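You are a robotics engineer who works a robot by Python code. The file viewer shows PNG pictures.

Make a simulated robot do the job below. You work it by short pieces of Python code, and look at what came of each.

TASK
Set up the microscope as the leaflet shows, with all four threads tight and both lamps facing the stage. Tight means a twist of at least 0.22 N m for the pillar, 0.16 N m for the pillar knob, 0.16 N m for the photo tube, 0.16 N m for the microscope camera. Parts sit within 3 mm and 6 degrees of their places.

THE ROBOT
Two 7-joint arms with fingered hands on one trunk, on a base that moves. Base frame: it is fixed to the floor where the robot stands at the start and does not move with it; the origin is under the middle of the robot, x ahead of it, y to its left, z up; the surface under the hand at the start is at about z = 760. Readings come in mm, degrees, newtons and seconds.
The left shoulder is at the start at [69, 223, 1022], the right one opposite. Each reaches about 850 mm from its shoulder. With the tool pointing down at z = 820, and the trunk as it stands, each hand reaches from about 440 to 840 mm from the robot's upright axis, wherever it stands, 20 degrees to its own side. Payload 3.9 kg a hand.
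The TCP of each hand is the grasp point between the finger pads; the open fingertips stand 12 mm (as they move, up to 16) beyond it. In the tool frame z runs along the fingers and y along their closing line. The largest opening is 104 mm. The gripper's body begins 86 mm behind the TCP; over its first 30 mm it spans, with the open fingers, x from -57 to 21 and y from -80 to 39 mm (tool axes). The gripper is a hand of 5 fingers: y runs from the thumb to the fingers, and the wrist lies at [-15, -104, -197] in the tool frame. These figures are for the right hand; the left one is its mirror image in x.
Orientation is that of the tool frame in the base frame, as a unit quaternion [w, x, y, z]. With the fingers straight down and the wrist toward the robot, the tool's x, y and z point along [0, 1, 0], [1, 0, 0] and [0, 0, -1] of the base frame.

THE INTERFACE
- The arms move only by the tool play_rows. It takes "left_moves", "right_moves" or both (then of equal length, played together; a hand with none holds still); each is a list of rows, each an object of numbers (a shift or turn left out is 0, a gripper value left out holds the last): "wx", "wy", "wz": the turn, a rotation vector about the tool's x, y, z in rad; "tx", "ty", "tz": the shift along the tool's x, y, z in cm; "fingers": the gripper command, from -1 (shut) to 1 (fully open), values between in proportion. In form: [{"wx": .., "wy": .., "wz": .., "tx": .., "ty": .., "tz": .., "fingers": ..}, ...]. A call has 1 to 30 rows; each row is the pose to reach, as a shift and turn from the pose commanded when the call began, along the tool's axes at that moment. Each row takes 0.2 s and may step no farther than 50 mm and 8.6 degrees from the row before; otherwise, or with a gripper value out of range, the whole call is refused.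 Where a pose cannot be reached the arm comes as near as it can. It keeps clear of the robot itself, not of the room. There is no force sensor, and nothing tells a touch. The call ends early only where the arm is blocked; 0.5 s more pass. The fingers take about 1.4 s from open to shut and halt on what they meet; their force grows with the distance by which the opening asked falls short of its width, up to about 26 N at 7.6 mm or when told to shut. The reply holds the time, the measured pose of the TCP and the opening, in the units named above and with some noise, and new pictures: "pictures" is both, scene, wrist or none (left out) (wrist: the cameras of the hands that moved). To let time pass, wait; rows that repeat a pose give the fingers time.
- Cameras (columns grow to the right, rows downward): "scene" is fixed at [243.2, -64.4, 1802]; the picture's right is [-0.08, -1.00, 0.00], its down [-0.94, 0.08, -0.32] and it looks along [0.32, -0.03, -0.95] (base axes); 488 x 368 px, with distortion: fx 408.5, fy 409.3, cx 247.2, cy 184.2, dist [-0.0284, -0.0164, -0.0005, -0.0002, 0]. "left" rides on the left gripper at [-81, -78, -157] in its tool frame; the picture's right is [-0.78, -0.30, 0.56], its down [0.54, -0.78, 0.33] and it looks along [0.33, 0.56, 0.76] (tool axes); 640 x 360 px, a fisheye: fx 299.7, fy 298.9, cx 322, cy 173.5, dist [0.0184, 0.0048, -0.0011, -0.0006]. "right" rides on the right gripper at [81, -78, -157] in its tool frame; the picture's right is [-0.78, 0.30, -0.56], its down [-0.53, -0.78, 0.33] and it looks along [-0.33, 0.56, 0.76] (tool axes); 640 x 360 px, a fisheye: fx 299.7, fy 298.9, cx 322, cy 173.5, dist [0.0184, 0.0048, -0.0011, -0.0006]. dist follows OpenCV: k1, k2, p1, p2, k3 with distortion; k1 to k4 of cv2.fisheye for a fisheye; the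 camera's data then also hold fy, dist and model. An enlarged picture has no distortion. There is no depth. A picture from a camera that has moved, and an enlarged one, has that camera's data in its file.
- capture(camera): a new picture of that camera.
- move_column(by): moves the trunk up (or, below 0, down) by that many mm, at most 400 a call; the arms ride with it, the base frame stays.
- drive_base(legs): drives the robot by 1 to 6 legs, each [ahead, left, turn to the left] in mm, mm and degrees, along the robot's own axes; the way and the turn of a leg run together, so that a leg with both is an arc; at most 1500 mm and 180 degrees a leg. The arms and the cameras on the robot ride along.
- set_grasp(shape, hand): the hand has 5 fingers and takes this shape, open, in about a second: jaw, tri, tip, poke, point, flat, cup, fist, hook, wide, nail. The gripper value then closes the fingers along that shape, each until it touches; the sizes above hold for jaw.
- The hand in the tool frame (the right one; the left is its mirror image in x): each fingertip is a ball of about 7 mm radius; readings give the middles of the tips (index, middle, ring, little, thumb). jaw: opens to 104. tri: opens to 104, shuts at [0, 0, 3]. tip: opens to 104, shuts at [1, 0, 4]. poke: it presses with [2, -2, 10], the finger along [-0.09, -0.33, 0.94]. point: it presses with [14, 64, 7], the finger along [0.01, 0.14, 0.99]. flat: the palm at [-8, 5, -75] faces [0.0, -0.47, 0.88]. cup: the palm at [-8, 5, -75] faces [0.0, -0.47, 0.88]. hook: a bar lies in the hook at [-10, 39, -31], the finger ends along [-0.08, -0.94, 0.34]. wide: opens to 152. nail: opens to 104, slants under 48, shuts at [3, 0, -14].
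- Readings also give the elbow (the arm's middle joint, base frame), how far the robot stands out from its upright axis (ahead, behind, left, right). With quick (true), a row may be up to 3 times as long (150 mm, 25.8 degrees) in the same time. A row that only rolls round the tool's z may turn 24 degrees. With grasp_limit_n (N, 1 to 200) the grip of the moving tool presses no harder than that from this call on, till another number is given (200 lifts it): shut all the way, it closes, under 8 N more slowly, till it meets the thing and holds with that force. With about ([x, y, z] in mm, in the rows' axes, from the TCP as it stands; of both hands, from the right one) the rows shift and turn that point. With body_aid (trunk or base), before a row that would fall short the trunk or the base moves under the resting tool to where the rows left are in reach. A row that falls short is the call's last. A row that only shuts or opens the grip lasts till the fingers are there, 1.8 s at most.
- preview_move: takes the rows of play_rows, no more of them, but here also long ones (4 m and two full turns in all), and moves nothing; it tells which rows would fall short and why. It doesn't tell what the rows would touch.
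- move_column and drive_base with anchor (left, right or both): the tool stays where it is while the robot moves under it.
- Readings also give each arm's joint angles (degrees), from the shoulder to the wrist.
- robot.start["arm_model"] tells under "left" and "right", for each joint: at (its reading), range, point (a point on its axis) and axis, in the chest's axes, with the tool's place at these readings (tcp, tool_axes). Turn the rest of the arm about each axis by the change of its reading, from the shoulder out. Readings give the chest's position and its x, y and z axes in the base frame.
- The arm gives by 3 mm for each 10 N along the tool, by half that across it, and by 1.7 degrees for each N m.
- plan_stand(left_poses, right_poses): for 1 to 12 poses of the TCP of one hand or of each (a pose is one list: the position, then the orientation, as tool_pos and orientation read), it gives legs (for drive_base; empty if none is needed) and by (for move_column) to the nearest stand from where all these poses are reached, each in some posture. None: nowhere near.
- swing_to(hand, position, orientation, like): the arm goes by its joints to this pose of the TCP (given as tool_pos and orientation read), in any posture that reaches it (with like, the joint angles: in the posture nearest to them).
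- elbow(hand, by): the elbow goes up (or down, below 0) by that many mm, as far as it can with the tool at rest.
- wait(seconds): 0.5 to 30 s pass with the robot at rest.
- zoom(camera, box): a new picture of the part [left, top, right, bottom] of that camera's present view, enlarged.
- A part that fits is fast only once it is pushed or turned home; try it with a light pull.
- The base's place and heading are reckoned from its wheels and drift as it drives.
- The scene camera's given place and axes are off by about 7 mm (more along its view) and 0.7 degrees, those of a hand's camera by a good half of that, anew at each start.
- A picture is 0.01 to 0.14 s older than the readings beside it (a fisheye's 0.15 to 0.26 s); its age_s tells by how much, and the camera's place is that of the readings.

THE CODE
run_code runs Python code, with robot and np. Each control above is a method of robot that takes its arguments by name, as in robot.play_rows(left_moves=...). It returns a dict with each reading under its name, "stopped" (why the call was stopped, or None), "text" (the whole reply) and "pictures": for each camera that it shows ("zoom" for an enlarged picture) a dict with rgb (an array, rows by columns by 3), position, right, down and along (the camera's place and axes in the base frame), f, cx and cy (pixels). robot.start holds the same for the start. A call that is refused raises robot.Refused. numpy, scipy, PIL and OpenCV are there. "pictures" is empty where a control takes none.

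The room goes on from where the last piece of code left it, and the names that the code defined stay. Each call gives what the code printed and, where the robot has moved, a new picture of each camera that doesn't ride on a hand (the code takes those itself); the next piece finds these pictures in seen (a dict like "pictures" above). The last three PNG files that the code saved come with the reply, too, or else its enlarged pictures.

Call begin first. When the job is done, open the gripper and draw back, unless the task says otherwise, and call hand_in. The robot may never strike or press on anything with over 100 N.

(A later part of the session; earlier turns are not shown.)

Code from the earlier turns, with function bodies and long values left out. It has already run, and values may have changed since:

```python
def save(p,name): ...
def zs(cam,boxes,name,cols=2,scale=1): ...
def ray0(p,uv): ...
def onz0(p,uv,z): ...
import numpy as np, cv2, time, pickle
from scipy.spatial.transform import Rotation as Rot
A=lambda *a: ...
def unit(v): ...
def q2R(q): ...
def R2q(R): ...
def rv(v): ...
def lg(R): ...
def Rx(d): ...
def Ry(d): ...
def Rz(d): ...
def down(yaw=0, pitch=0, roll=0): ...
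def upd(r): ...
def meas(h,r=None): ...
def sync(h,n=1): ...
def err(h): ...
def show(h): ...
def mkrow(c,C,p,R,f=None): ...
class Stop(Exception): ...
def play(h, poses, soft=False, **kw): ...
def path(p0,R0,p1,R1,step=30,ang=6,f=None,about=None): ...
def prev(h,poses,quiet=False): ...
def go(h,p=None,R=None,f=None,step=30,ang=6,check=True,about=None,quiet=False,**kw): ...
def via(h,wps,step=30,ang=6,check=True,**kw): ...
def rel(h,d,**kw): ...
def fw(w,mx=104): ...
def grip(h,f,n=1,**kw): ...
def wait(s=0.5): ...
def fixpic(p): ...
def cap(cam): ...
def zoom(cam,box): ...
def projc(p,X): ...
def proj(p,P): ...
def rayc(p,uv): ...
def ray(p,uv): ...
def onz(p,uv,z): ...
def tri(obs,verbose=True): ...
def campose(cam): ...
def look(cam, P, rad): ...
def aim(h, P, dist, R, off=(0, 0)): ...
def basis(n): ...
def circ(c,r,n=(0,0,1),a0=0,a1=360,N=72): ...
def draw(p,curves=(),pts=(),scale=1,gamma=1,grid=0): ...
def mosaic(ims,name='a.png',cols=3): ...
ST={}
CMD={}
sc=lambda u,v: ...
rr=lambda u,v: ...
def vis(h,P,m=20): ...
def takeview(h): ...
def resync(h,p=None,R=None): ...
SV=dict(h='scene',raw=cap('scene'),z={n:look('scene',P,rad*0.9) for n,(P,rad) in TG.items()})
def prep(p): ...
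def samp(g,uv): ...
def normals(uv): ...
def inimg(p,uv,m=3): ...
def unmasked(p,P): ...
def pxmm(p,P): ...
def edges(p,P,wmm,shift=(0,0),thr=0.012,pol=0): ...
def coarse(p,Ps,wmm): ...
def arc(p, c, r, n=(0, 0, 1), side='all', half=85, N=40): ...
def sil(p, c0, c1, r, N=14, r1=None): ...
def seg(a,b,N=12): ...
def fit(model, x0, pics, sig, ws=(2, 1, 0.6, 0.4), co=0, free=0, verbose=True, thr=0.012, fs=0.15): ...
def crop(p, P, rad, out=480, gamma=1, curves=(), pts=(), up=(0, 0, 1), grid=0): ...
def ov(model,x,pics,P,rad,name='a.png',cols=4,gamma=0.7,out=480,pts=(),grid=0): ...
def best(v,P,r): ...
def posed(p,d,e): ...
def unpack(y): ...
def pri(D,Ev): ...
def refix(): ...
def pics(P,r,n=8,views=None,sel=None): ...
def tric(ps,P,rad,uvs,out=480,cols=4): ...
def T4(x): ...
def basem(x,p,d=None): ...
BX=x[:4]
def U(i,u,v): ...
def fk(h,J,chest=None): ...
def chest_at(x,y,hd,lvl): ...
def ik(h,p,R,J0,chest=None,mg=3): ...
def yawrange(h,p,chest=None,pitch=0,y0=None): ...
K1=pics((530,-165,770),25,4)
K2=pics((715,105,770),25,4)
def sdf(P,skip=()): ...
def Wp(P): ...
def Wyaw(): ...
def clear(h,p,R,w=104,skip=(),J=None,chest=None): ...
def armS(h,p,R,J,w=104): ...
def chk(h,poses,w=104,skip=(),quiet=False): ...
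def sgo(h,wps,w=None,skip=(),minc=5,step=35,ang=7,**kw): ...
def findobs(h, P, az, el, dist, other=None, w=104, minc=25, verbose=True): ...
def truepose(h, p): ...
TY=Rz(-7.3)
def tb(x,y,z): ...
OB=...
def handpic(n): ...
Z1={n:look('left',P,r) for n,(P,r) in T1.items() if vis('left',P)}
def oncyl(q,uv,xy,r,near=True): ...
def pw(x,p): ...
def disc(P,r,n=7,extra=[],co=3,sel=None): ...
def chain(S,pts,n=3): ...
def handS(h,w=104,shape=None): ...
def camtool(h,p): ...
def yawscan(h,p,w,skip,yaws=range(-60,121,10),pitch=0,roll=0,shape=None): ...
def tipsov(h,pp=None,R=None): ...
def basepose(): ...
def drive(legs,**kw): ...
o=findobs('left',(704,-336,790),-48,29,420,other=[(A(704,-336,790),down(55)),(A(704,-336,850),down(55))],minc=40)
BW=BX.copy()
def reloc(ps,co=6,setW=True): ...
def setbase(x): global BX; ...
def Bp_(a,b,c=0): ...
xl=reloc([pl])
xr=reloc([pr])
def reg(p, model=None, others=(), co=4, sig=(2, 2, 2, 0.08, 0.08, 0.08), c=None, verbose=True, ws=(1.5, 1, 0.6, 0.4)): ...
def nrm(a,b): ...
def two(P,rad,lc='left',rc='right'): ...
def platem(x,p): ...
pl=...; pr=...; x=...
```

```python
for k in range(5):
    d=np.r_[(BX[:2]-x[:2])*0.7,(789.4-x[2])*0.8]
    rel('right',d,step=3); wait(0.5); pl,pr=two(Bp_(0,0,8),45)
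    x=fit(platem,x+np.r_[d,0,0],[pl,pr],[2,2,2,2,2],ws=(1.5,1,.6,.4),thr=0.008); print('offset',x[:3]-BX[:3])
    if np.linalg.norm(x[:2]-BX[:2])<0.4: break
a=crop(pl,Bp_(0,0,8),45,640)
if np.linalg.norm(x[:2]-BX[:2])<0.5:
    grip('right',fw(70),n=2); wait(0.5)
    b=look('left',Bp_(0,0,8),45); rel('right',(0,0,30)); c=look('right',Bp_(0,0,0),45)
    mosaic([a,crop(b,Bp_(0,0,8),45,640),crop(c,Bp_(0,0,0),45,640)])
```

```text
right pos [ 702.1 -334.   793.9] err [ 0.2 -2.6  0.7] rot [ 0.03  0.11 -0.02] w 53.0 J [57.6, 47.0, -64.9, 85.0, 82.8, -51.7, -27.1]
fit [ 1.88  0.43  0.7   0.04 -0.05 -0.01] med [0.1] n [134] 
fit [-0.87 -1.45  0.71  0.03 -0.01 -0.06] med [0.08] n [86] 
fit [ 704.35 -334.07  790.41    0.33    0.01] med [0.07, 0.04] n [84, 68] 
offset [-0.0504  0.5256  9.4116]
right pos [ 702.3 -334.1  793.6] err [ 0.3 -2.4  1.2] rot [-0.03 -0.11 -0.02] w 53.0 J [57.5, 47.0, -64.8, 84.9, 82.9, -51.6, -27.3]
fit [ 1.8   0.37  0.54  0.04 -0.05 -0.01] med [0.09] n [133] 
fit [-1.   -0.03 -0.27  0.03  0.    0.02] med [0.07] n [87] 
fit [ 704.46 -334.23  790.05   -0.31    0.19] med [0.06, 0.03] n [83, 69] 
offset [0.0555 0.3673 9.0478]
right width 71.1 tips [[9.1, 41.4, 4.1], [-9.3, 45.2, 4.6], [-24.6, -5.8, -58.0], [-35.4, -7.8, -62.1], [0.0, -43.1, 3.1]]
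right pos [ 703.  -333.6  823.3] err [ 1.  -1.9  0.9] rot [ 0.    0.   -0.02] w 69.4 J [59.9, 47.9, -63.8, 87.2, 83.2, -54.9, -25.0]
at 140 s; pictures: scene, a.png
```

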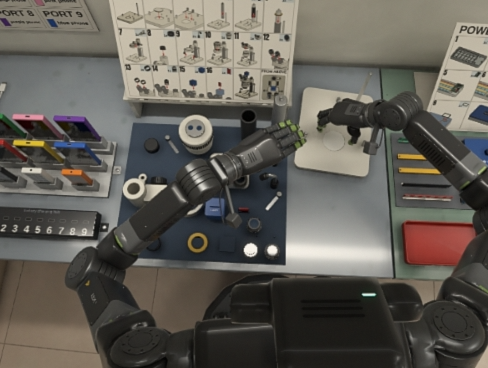

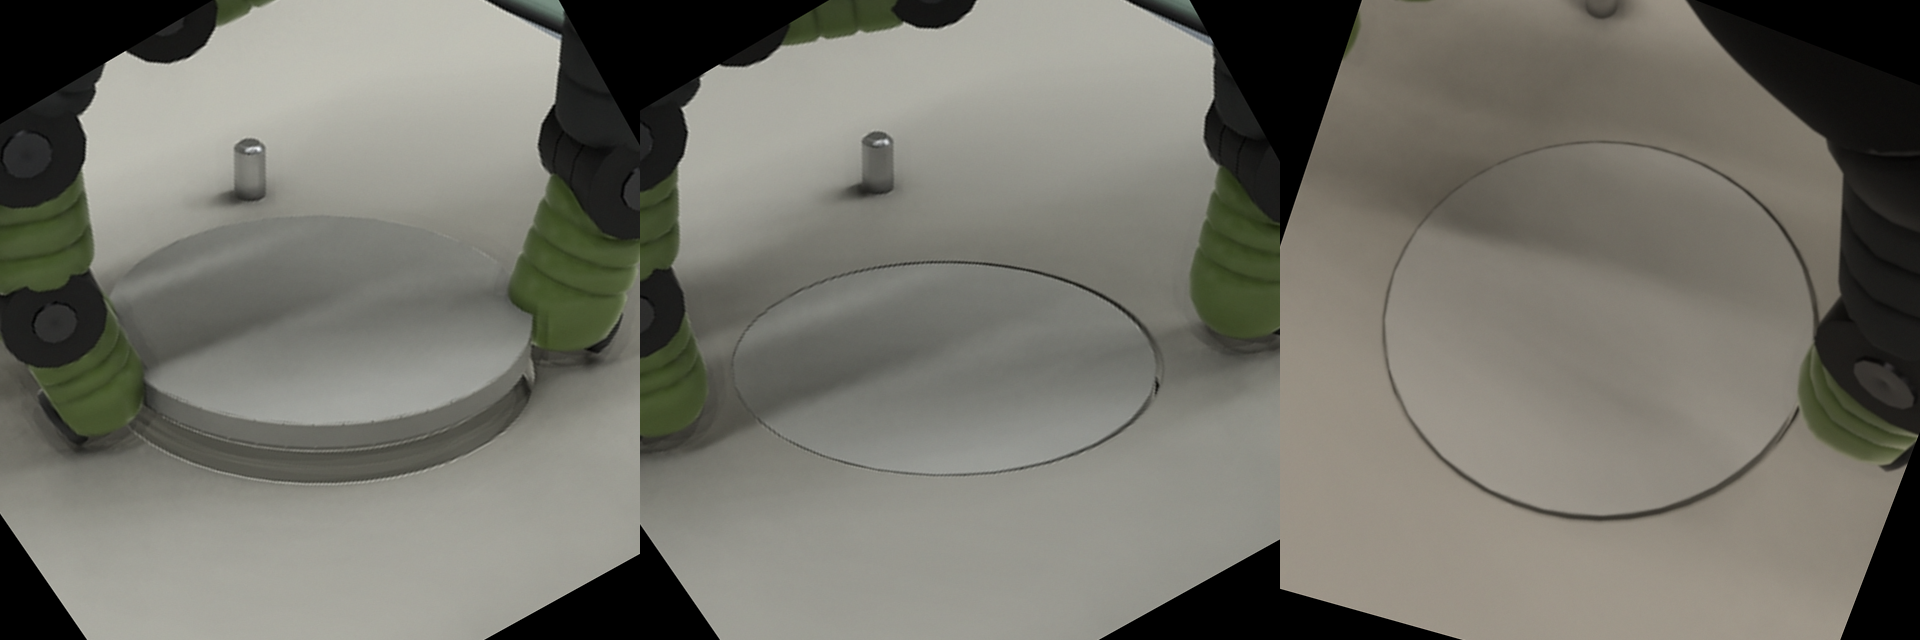

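```python
sgo('right',[((620,-400,900),down(20))])
nL=TY@Ry(29.5)@A(-1,0,0); uL=TY@A(0,-1,0); vL=-(TY@Ry(29.5)@A(0,0,1))
TR=Wp(A(923.2,-229.9,1134.5))
LC=TR-uL*215+vL*150
o=findobs('left',LC,-7,30,400,minc=45)
sgo('left',[((580,-120,1040),None),o],minc=25); wait(0.5)
def rect(p,O,u,v,w,h,s):
    U,V=np.meshgrid(np.arange(int(w*s))/s,np.arange(int(h*s))/s); m=proj(p,O+U[...,None]*u+V[...,None]*v).astype(np.float32)
    return cv2.remap(p['rgb'],m[...,0],m[...,1],cv2.INTER_CUBIC)
p=cap('left'); mosaic([rect(p,TR-uL*450-vL*10,uL,vL,470,320,2),draw(p)],cols=2)
```

```text
clearance (44.0, 'pinR', 40, 0, 5)
right pos [ 619.3 -403.   901.2] err [-0.7 -3.   1.2] rot [-0.07 -0.09 -0.21] w 69.6 J [56.8, 70.6, -58.6, 120.2, 60.3, -60.2, 31.1]
obs [ 662.  108. 1079.] ((88.2, 'phones', 76), 358, array([ 56.,  41., -21., 122.,  45., -99.,  26.]), (50, -90)) 53
clearance (74.9, 'tubes', 40, 0, 14)
left pos [ 660.8  105.8 1077.3] err [-1.6 -1.9 -2.1] rot [ 0.32  0.03 -0.01] w 103.8 J [59.4, 47.2, -27.2, 123.0, 48.8, -94.3, 30.7]
at 146 s; pictures: scene, a.png
```

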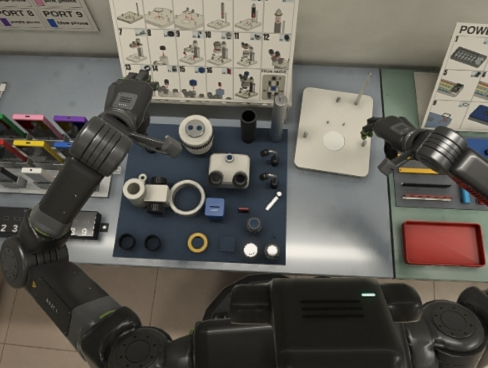

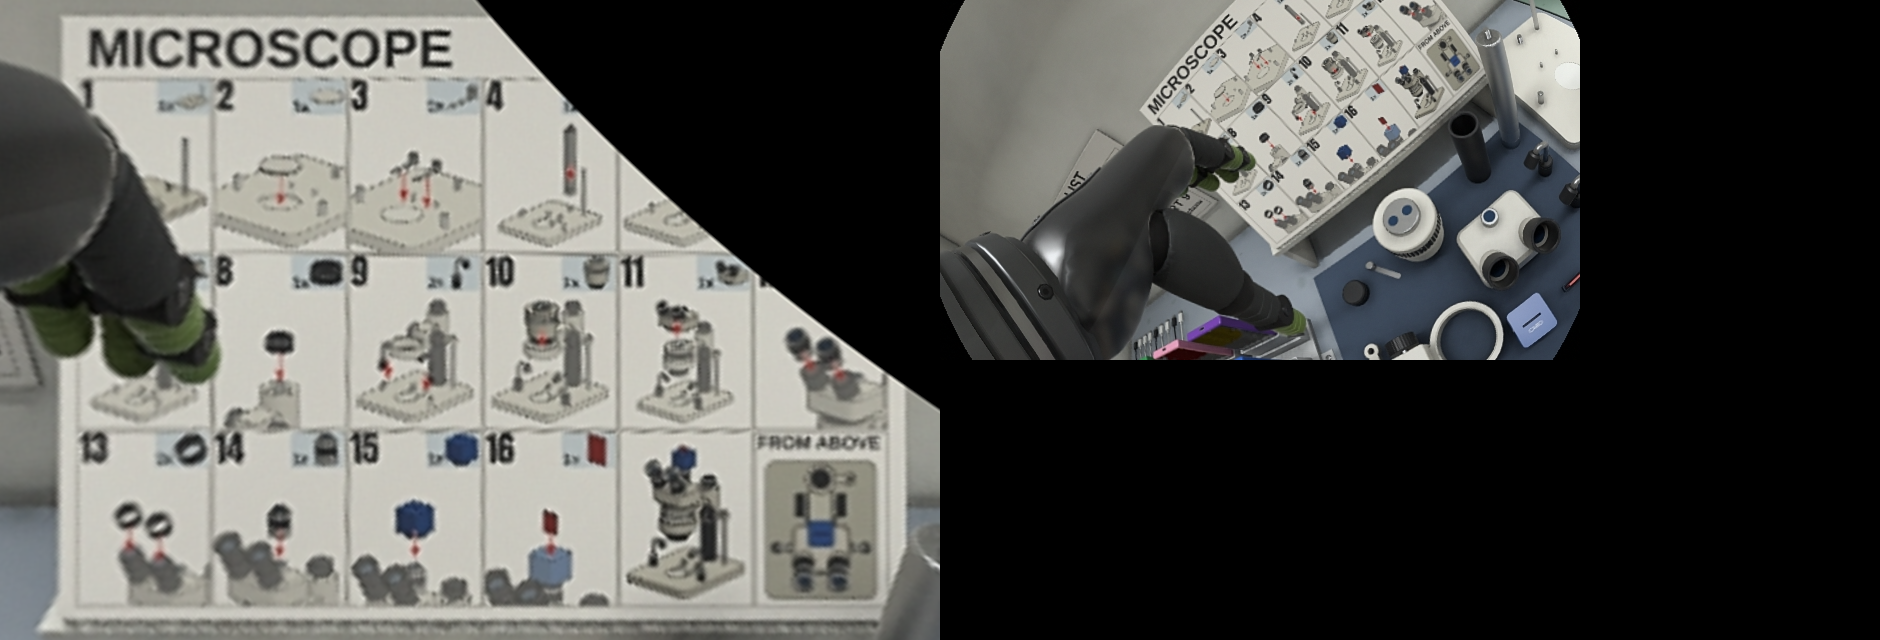

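```python
O0=TR-uL*450-vL*10
def panel(i,j):
    O=O0+uL*(38+67.8*j)+vL*(38+88*i); p=look('left',O+uL*34+vL*44,50); return rect(p,O,uL,vL,70,90,9)
PN={k:panel(*k) for k in [(0,2),(0,3),(1,2),(1,3),(1,4),(2,0),(2,2),(2,3),(2,4),(2,5),(2,1),(1,1)]}
mosaic([PN[k] for k in [(0,2),(0,3),(1,2)]],'a.png'); mosaic([PN[k] for k in [(1,3),(1,4),(2,0),(2,1),(2,2),(2,3)]],'b.png'); mosaic([PN[k] for k in [(2,4),(2,5),(1,1)]],'c.png')
# close pictures of the parts below, while the camera is here
T2={'clip2':((725,105,770),40),'knob':((727,161,775),30),'zoom':((730,33,820),70),'sleeve':((738,-103,840),80),'head':((625,-44,810),80)}
Z2={n:look('left',Wp(P),r) for n,(P,r) in T2.items() if vis('left',Wp(P))}; print(list(Z2))
```

```text
['clip2', 'knob', 'zoom', 'sleeve', 'head']
at 146 s; pictures: a.png, b.png, c.png
```

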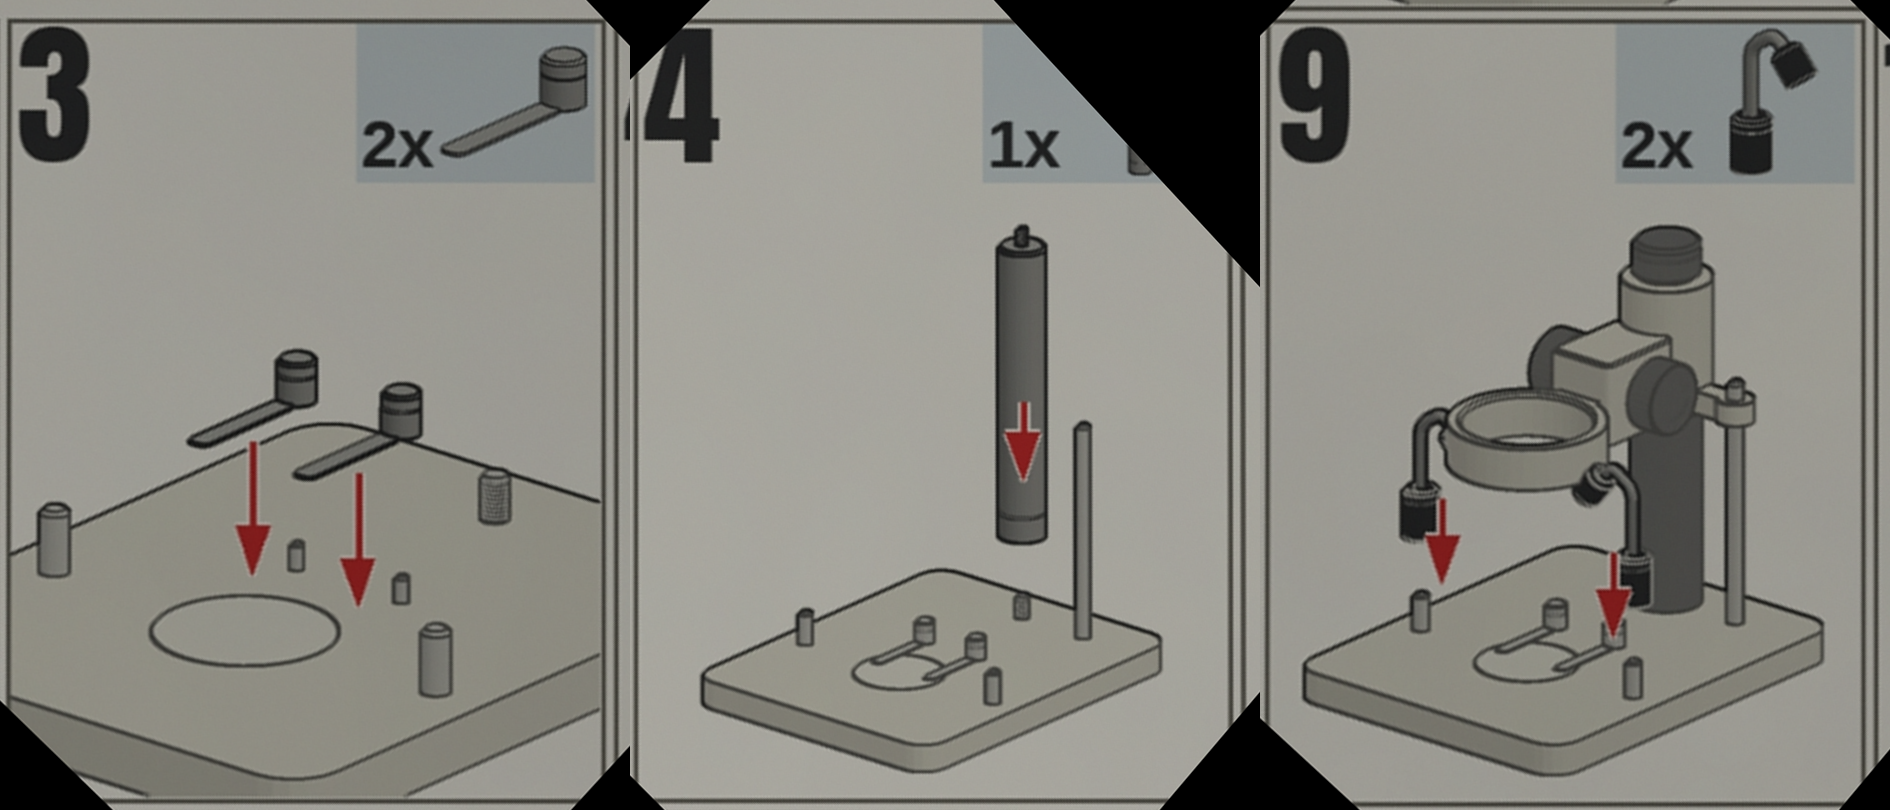

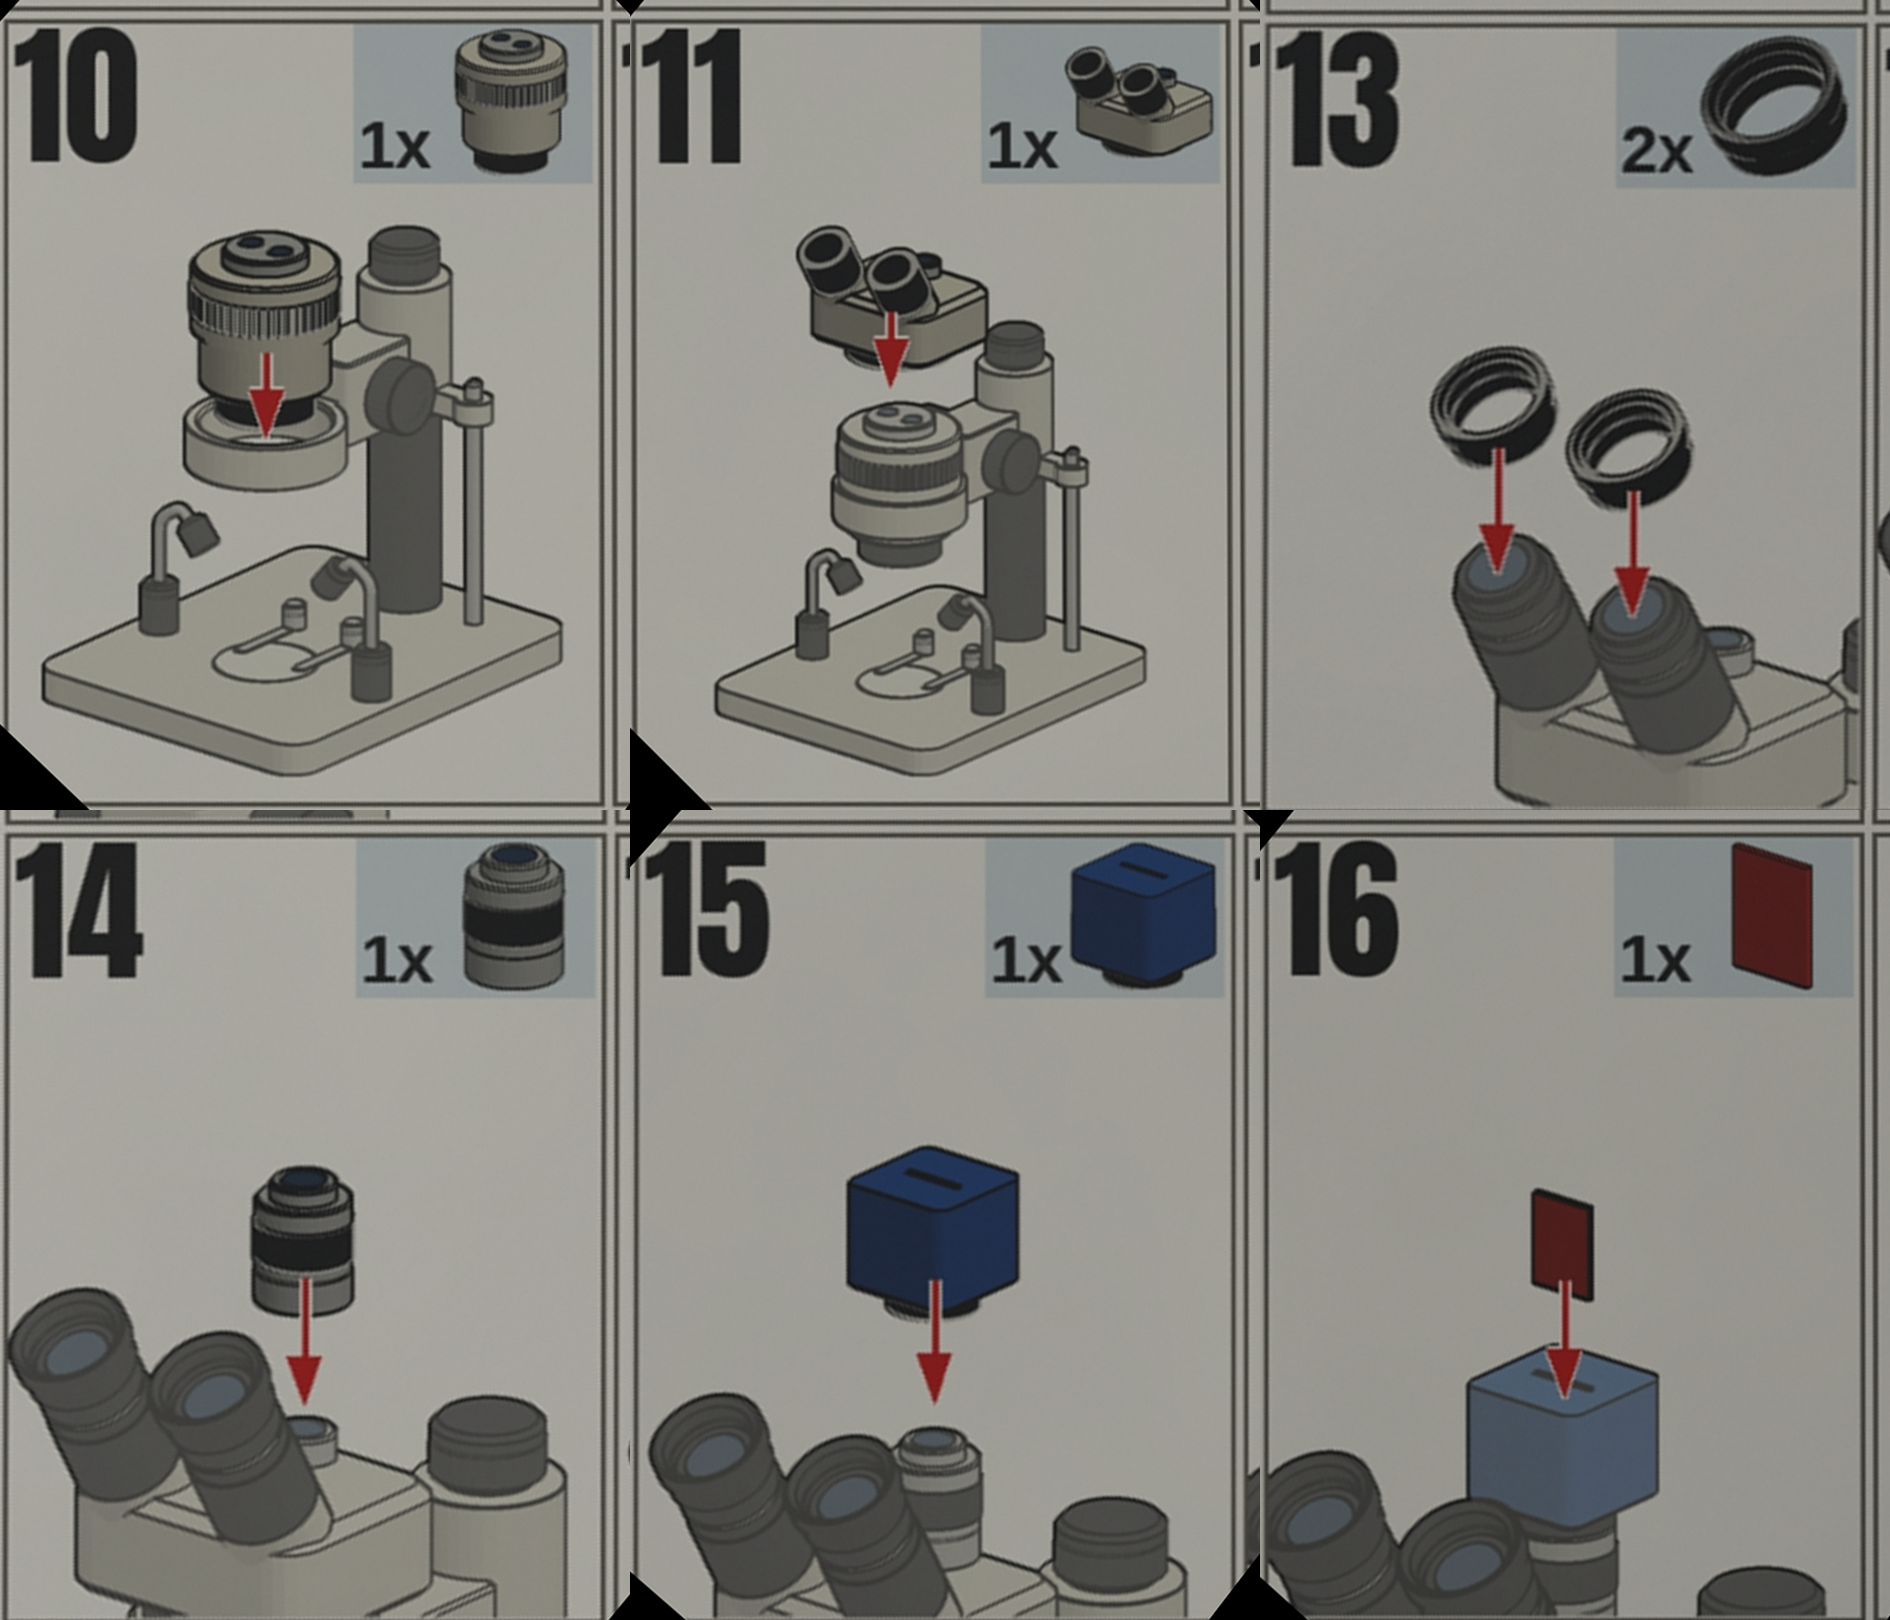

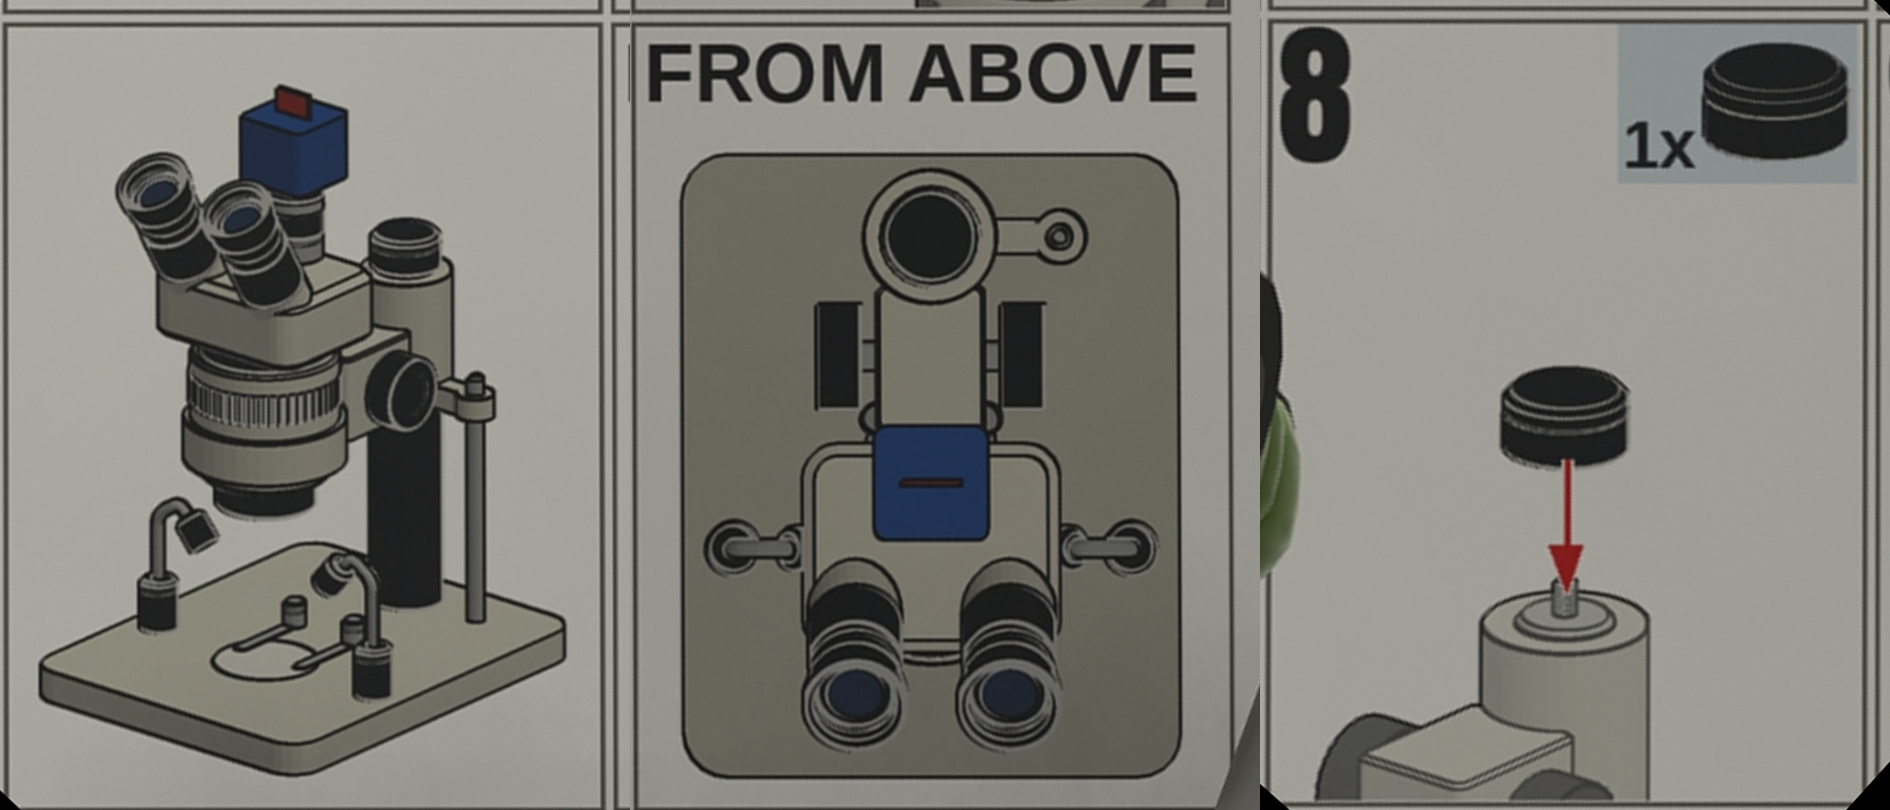

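```python
h1=tric(K1,(530,-165,770),50,[(276,68),(552,182),(1056,144),(1747,76)]); t1=tric(K1,(530,-165,770),50,[(96,241),(708,383),(1139,361),(1541,219)])
h2=tric(K2,(715,105,770),50,[(250,99),(785,90),(1270,80),(1737,80)]); t2=tric(K2,(715,105,770),50,[(276,283),(744,292),(1223,295),(1707,292)])
print(np.linalg.norm((t1-h1)[:2]),np.degrees(np.arctan2(*(t1-h1)[1::-1])),np.linalg.norm((t2-h2)[:2]),np.degrees(np.arctan2(*(t2-h2)[1::-1])))
CD=A(6,14,4,52,1.0)
def clipm(x,p,d=None):
    # x: bottom centre of the hub, azimuth of the tongue, two tilts
    d=CD if d is None else d; n=nrm(x[4],x[5]); R=Rot.align_vectors([n],[[0,0,1]])[0].as_matrix()@Rz(x[3]); c=A(x[:3]); W=lambda P:A(P)@R.T+c
    cs=sil(p,W((0,0,1.5)),W((0,0,d[1]-1.5)),d[0],N=10)+[arc(p,c,d[0],n,'near',80,16),arc(p,W((0,0,d[1])),d[0]-0.8,n,'far',80,16)]
    v=R.T@(p['o']-c)
    for s in (1,-1):
        z=0 if s*v[1]>0 else d[4]
        cs.append(seg(W((9,s*d[2],z)),W((d[3]-4,s*d[2],z)),20))
    return cs
K1=pics((540,-165,770),30,6)+[Z1['card']]
c1=fit(lambda x,p:clipm(x[:6],p,x[6:]),[h1[0],h1[1],765,np.degrees(np.arctan2(*(t1-h1)[1::-1])),0,0,*CD],K1[:-1],[2,2,1,5,0,0,1,2,1,0,0])
ov(lambda x,p:clipm(x[:6],p,x[6:]),c1,K1,(540,-165,770),40,gamma=0.6)
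K2=pics((725,105,770),25,7)
c2=fit(lambda x,p:clipm(x[:6],p,x[6:]),[h2[0],h2[1],765,np.degrees(np.arctan2(*(t2-h2)[1::-1])),0,0,*CD],K2,[2,2,1,5,0,0,1,2,1,0,0])
ov(lambda x,p:clipm(x[:6],p,x[6:]),c2,K2+[Z2['clip2']],(725,105,770),40,'b.png',gamma=0.6)
```

```text
tri [ 565.4 -170.6  778.9] miss [0.02, 0.05, 0.15, 0.16]
tri [ 529.7 -134.9  764.6] miss [0.24, 0.32, 0.75, 0.61]
tri [753.7 120.6 779. ] miss [0.08, 0.11, 0.11, 0.19]
tri [710.8  94.4 764.5] miss [0.33, 0.02, 0.24, 0.12]
50.52404448165073 134.97879305649153 50.21882966385335 -148.59358928224034
views [9, 0, 3, 7, 10, 4]
fit [ 565.41 -170.47  765.08  135.23    0.      0.      6.52   14.3     3.95   52.      1.  ] med [0.17, 0.11, 0.12, 0.15, 0.18, 0.07] n [77, 75, 87, 75, 77, 82] 
views [11, 9, 12, 8, 13, 7, 18]
fit [ 753.06  120.23  765.75 -148.85    0.      0.      6.53   14.19    3.94   52.      1.  ] med [0.08, 0.08, 0.05, 0.11, 0.07, 0.17, 0.09] n [85, 77, 77, 82, 60, 77, 74]
at 146 s; pictures: a.png, b.png
```

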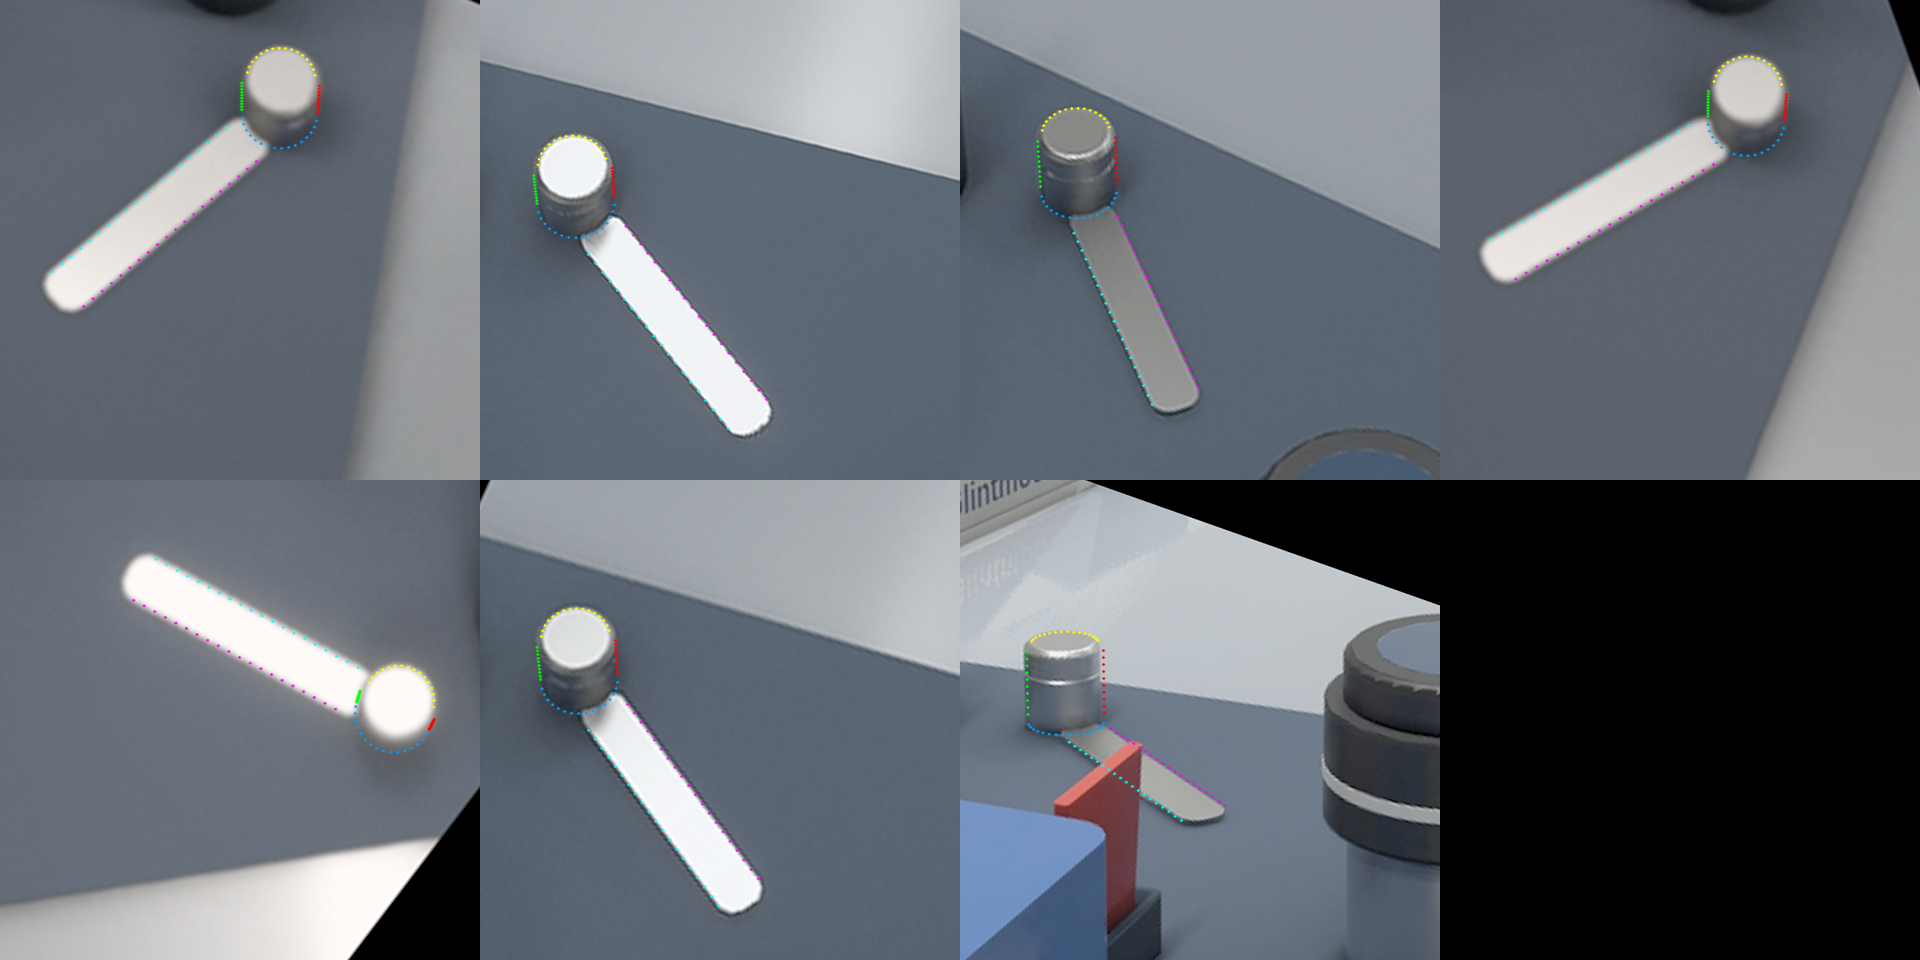

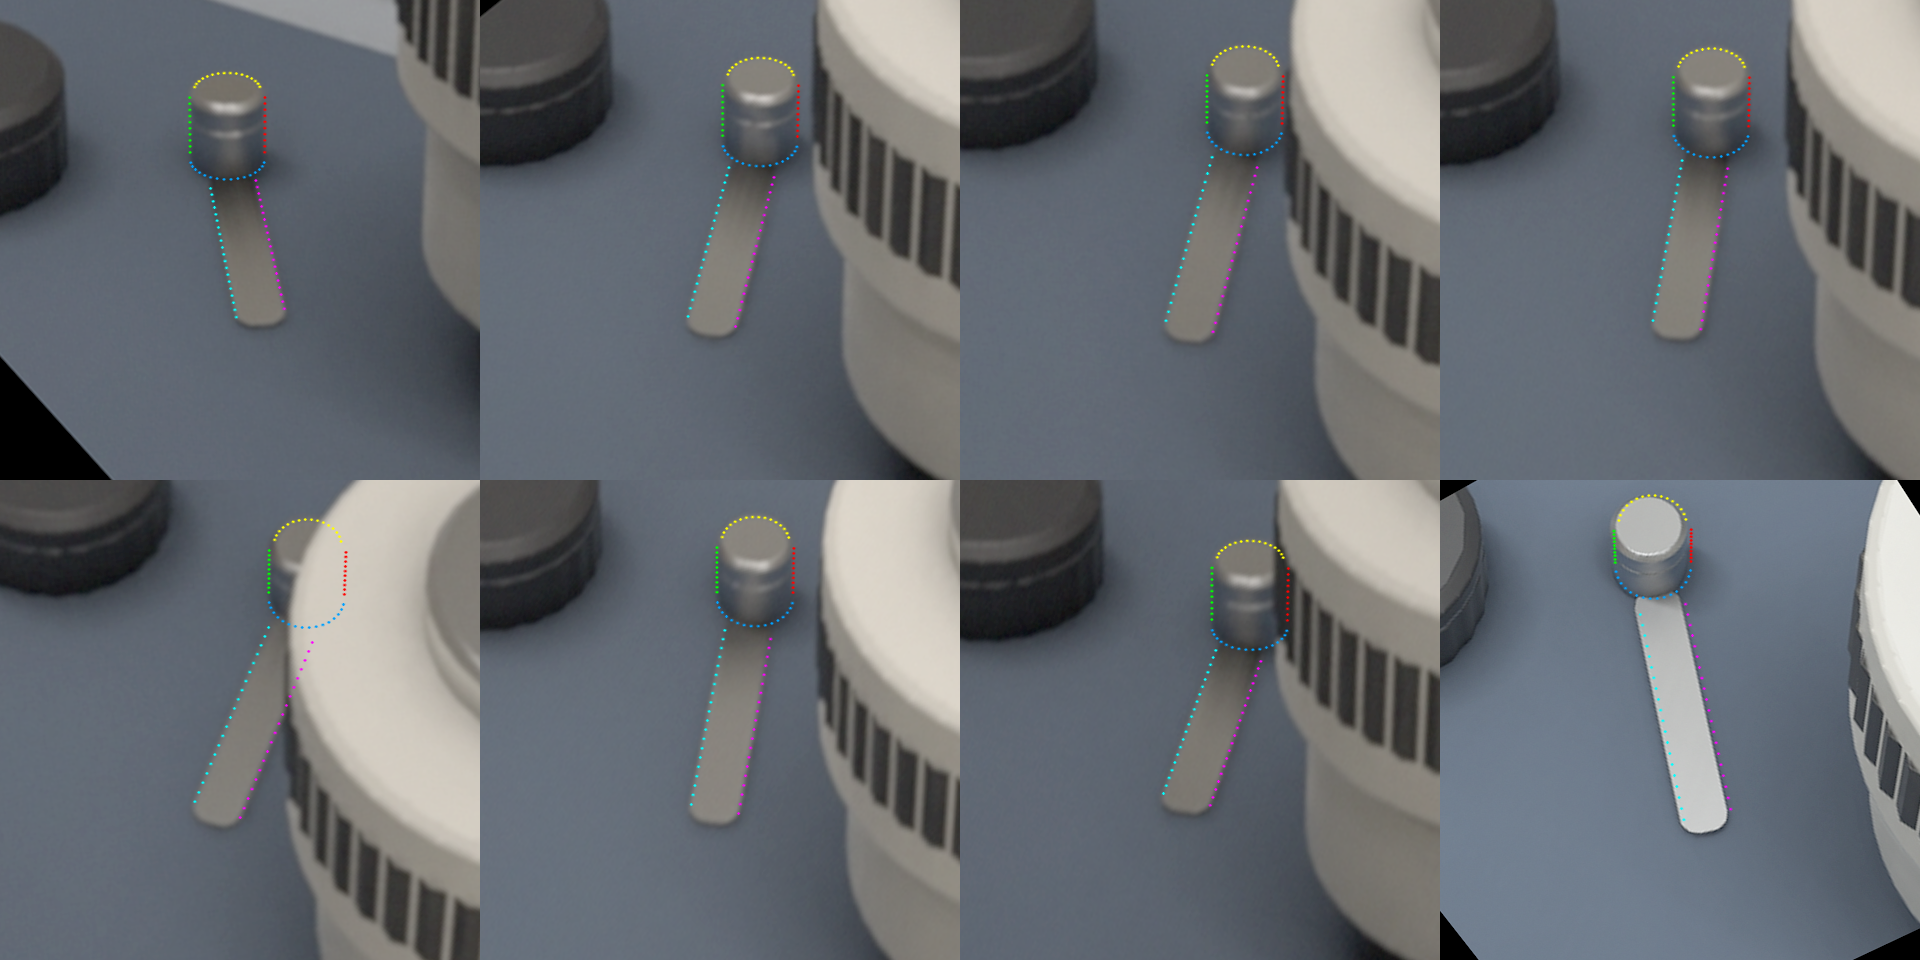

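```python
CD=A(6.5,14.2,3.95,52,1.0)
sgo('left',[((600,20,1040),down(-50,15))]); wait(0.5)
LV=[look('left',Wp((630,-145,795)),65)]
sgo('right',[((640,-270,900),down(45,10))]); wait(0.5)
LV+=[look('right',Wp((630,-145,795)),65)]
sgo('right',[((600,-250,880),down(10,20))]); wait(0.5)
LV+=[look('right',Wp((630,-145,795)),65),look('scene',Wp((630,-145,795)),65)]
ov(None,None,LV,Wp((630,-145,795)),65,out=640,grid=40,cols=2,gamma=0.6)
```

```text
clearance (109.7, 'phones', 76, 5, 6)
left pos [ 598.9   18.4 1039.2] err [-1.1 -1.6 -0.8] rot [-0.02 -0.05 -0.02] w 103.8 J [49.2, 46.4, -22.7, 124.8, 75.0, -79.6, 5.2]
clearance (58.7, 'pillar', 16, 3, 4)
right pos [ 640.5 -270.8  902.7] err [ 0.5 -0.8  2.7] rot [-0.47  0.24  0.04] w 69.6 J [59.2, 55.7, -62.4, 116.2, 63.3, -51.1, 13.0]
clearance (63.1, 'pillar', 16, 0, 6)
right pos [ 601.7 -252.   881.6] err [ 1.7 -2.   1.6] rot [-0.26  0.04 -0.16] w 69.6 J [40.8, 46.3, -61.1, 134.7, 5.4, -78.1, 64.5]
at 153 s; pictures: scene, a.png
```

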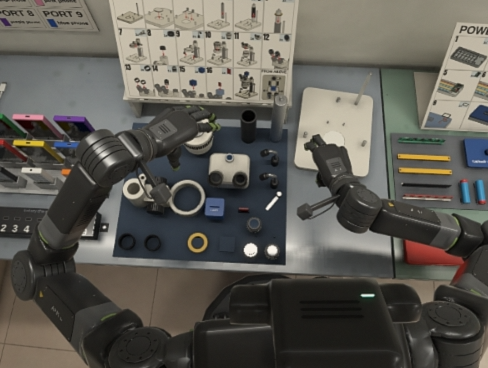

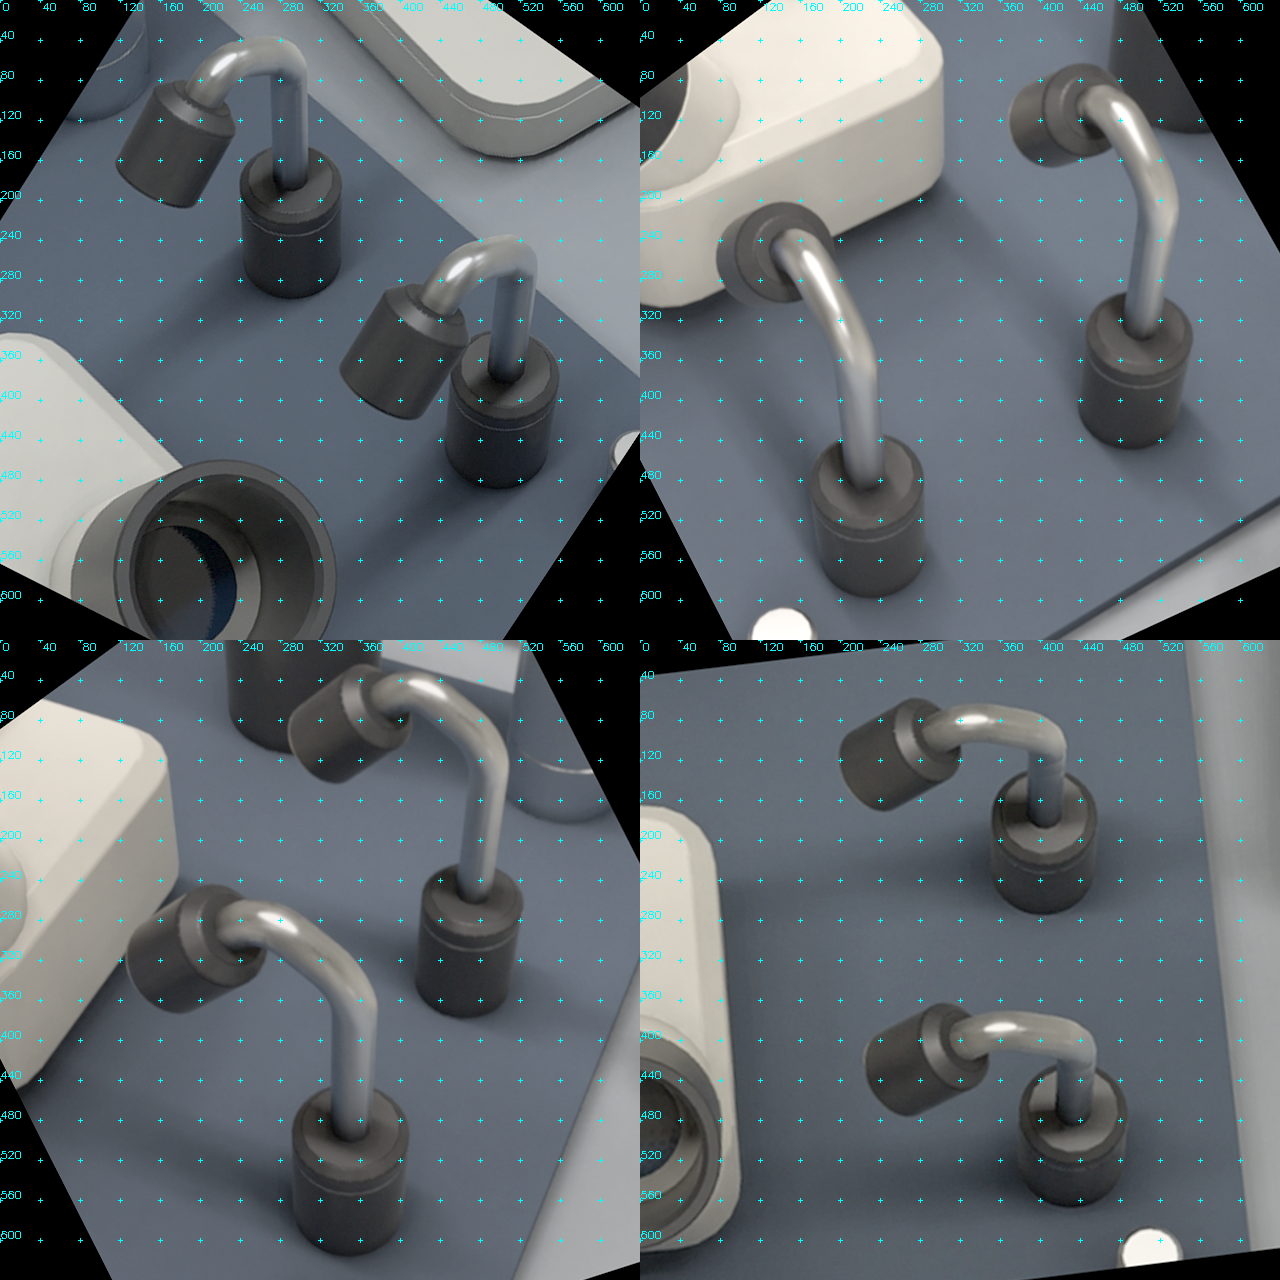

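```python
P=Wp((630,-145,795))
T=lambda uvs:tric(LV,P,65,uvs,640,2)
b1=T([(507,368),(866,476),(351,1127),(1074,1108)]); b2=T([(291,177),(1143,325),(473,891),(1045,812)])
n1=T([(436,305),(790,250),(237,924),(970,1043)]); n2=T([(203,99),(1090,108),(384,698),(942,738)])
f1=T([(378,386),None,(160,976),(893,1080)]); f2=T([(155,178),None,(320,752),(868,775)])
tp=T([(490,250),(826,300),(300,932),(1030,1030)])
for b,n,f in ((b1,n1,f1),(b2,n2,f2)):
    print(np.degrees(np.arctan2(*(f-b)[1::-1])),np.linalg.norm((n-b)[:2]),(n-b)[2],np.linalg.norm((f-b)[:2]),(f-b)[2])
def Wi(P): return (np.asarray(P,float)-ST['W'][1])@ST['W'][0]
for k,(b,n,f) in enumerate(((b1,n1,f1),(b2,n2,f2)),1):
    b,n,f=Wi(b),Wi(n),Wi(f); m=(n+f)/2
    OB['lamp%d'%k]=('cyl',b[0],b[1],10,795); OB['lampn%d'%k]=('box',A(*((b+n)/2)[:2],818),TY,A(4,16,22)); OB['lamph%d'%k]=('cyl',m[0],m[1],14,m[2]+14,m[2]-14)
OB['clip1']=('cyl',565.4,-170.5,6.5,779); OB['clip2']=('cyl',753.3,120.3,6.5,779)
yawscan('right',Wp((565.4,-170.5,778.5)),22,('clip1','table'),shape='tip')
for n,y in (('cpR',-22),('cpL',22)): yawscan('right',Bp_(52,y,13.5),22,(n,'stand'),shape='tip',yaws=range(-20,100,10))
yawscan('left',Wp((753.3,120.3,778.5)),22,('clip2','table'),shape='tip',yaws=range(-100,60,10))
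```

```text
tri [ 593.8 -159.9  793.4] miss [0.39, 0.88, 0.84, 0.63]
tri [ 658.6 -167.9  793.7] miss [0.3, 0.48, 0.79, 0.44]
tri [ 596.6 -138.2  837.9] miss [0.75, 0.8, 1.47, 0.61]
tri [ 660.5 -146.   838.1] miss [0.9, 0.89, 0.95, 0.58]
tri [ 598.1 -124.2  821.3] miss [2.17, 1.48, 1.08]
tri [ 663.1 -132.8  821.2] miss [1.74, 1.02, 1.37]
tri [ 595.  -150.9  841. ] miss [0.88, 2.33, 1.37, 1.06]
83.17132577564308 21.811920977789242 44.568379863890755 35.9594620199331 27.9274123902494
82.69108560942563 21.954381055481228 44.32828861357575 35.33767619457375 27.463933942836547
[(-60, 14.1, 'lamp1'), (-50, 10.6, 'lampn1'), (-40, 6.2, 'lampn1'), (-30, 1.7, 'lampn1'), (-20, -2.4, 'lampn1'), (-10, -6.8, 'lampn1'), (0, -11.3, 'lampn1'), (10, -13.5, 'lampn1'), (20, -13.6, 'lamp1'), (30, -11.1, 'lampn1'), (40, -13.5, 'lampn1'), (50, -10.6, 'lampn1'), (60, -7.8, 'lampn1'), (70, -10.9, 'lampn1'), (80, -13.3, 'lampn1'), (90, -11.1, 'lamph1'), (100, -12.8, 'lamph1'), (110, -17.9, 'lamph1'), (120, -16.3, 'lamph1')]
[(-20, 18.5, 'table'), (-10, 18.5, 'table'), (0, 18.5, 'table'), (10, 18.5, 'table'), (20, 13.5, 'rod'), (30, 12.1, 'rod'), (40, 13.2, 'rod'), (50, 13.9, 'rod'), (60, 13.0, 'cpL'), (70, 11.5, 'cpL'), (80, 6.2, 'rod'), (90, 1.0, 'rod')]
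[(-20, 2.7, 'pillar'), (-10, 18.5, 'table'), (0, 18.5, 'table'), (10, 18.5, 'table'), (20, 18.5, 'table'), (30, 18.5, 'table'), (40, 18.5, 'table'), (50, 17.4, 'cpR'), (60, 15.1, 'cpR'), (70, 13.7, 'cpR'), (80, 9.0, 'rod'), (90, -1.3, 'rod')]
[(-100, -2.8, 'ledge'), (-90, -3.4, 'ledge'), (-80, -4.2, 'ledge'), (-70, -4.7, 'ledge'), (-60, -3.6, 'ledge'), (-50, -1.9, 'knob'), (-40, -0.4, 'knob'), (-30, 2.2, 'knob'), (-20, 5.5, 'knob'), (-10, 9.4, 'knob'), (0, 13.5, 'knob'), (10, 14.5, 'ledge'), (20, 10.1, 'zoom'), (30, 2.5, 'zoom'), (40, -4.6, 'zoom'), (50, -10.8, 'zoom')]
at 153 s; pictures: none, as the robot has not moved
```

```python
P1=Wp((565.4,-170.5,778.5))
ST['shape_right']='tip'
for yaw,pt,rl in [(-45,0,0),(-45,10,0),(-40,10,0),(-35,10,10),(-35,10,-10),(-30,15,10),(-45,0,10)]:
    R=down(yaw,pt,rl); J,ok=ik('right',P1,R,ST['r']['right_joint angles'],mg=1)
    print(yaw,pt,rl,ok,J.round(),clear('right',P1,R,22,('clip1','table'),J),prev('right',path(*CMD['right'],P1+A(0,0,80),R)+path(P1+A(0,0,80),R,P1,R),quiet=True))
ST['shape_right']=None
```

```text
-45 0 0 True [  17.   -7.  -42.  104.  -36. -113.   72.] (8.4, 'lampn1', 8) True
-45 10 0 True [  19.   -4.  -51.  102.  -42. -114.   77.] (5.0, 'lampn1', 8) True
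-40 10 0 True [  20.   -1.  -54.  105.  -37. -113.   77.] (3.9, 'lampn1', 8) True
-35 10 10 True [  27.   13.  -65.  113.  -22. -109.   94.] (5.7, 'lamp1', 0) True
-35 10 -10 True [  19.   -6.  -50.  100.  -43. -113.   64.] (-4.8, 'lampn1', 7) True
-30 15 10 True [  27.   15.  -68.  114.  -26. -105.   91.] (4.1, 'lamp1', 0) True
-45 0 10 True [  26.    8.  -57.  111.  -16. -114.   96.] (8.9, 'lamp1', 0) True
at 153 s; pictures: scene
```

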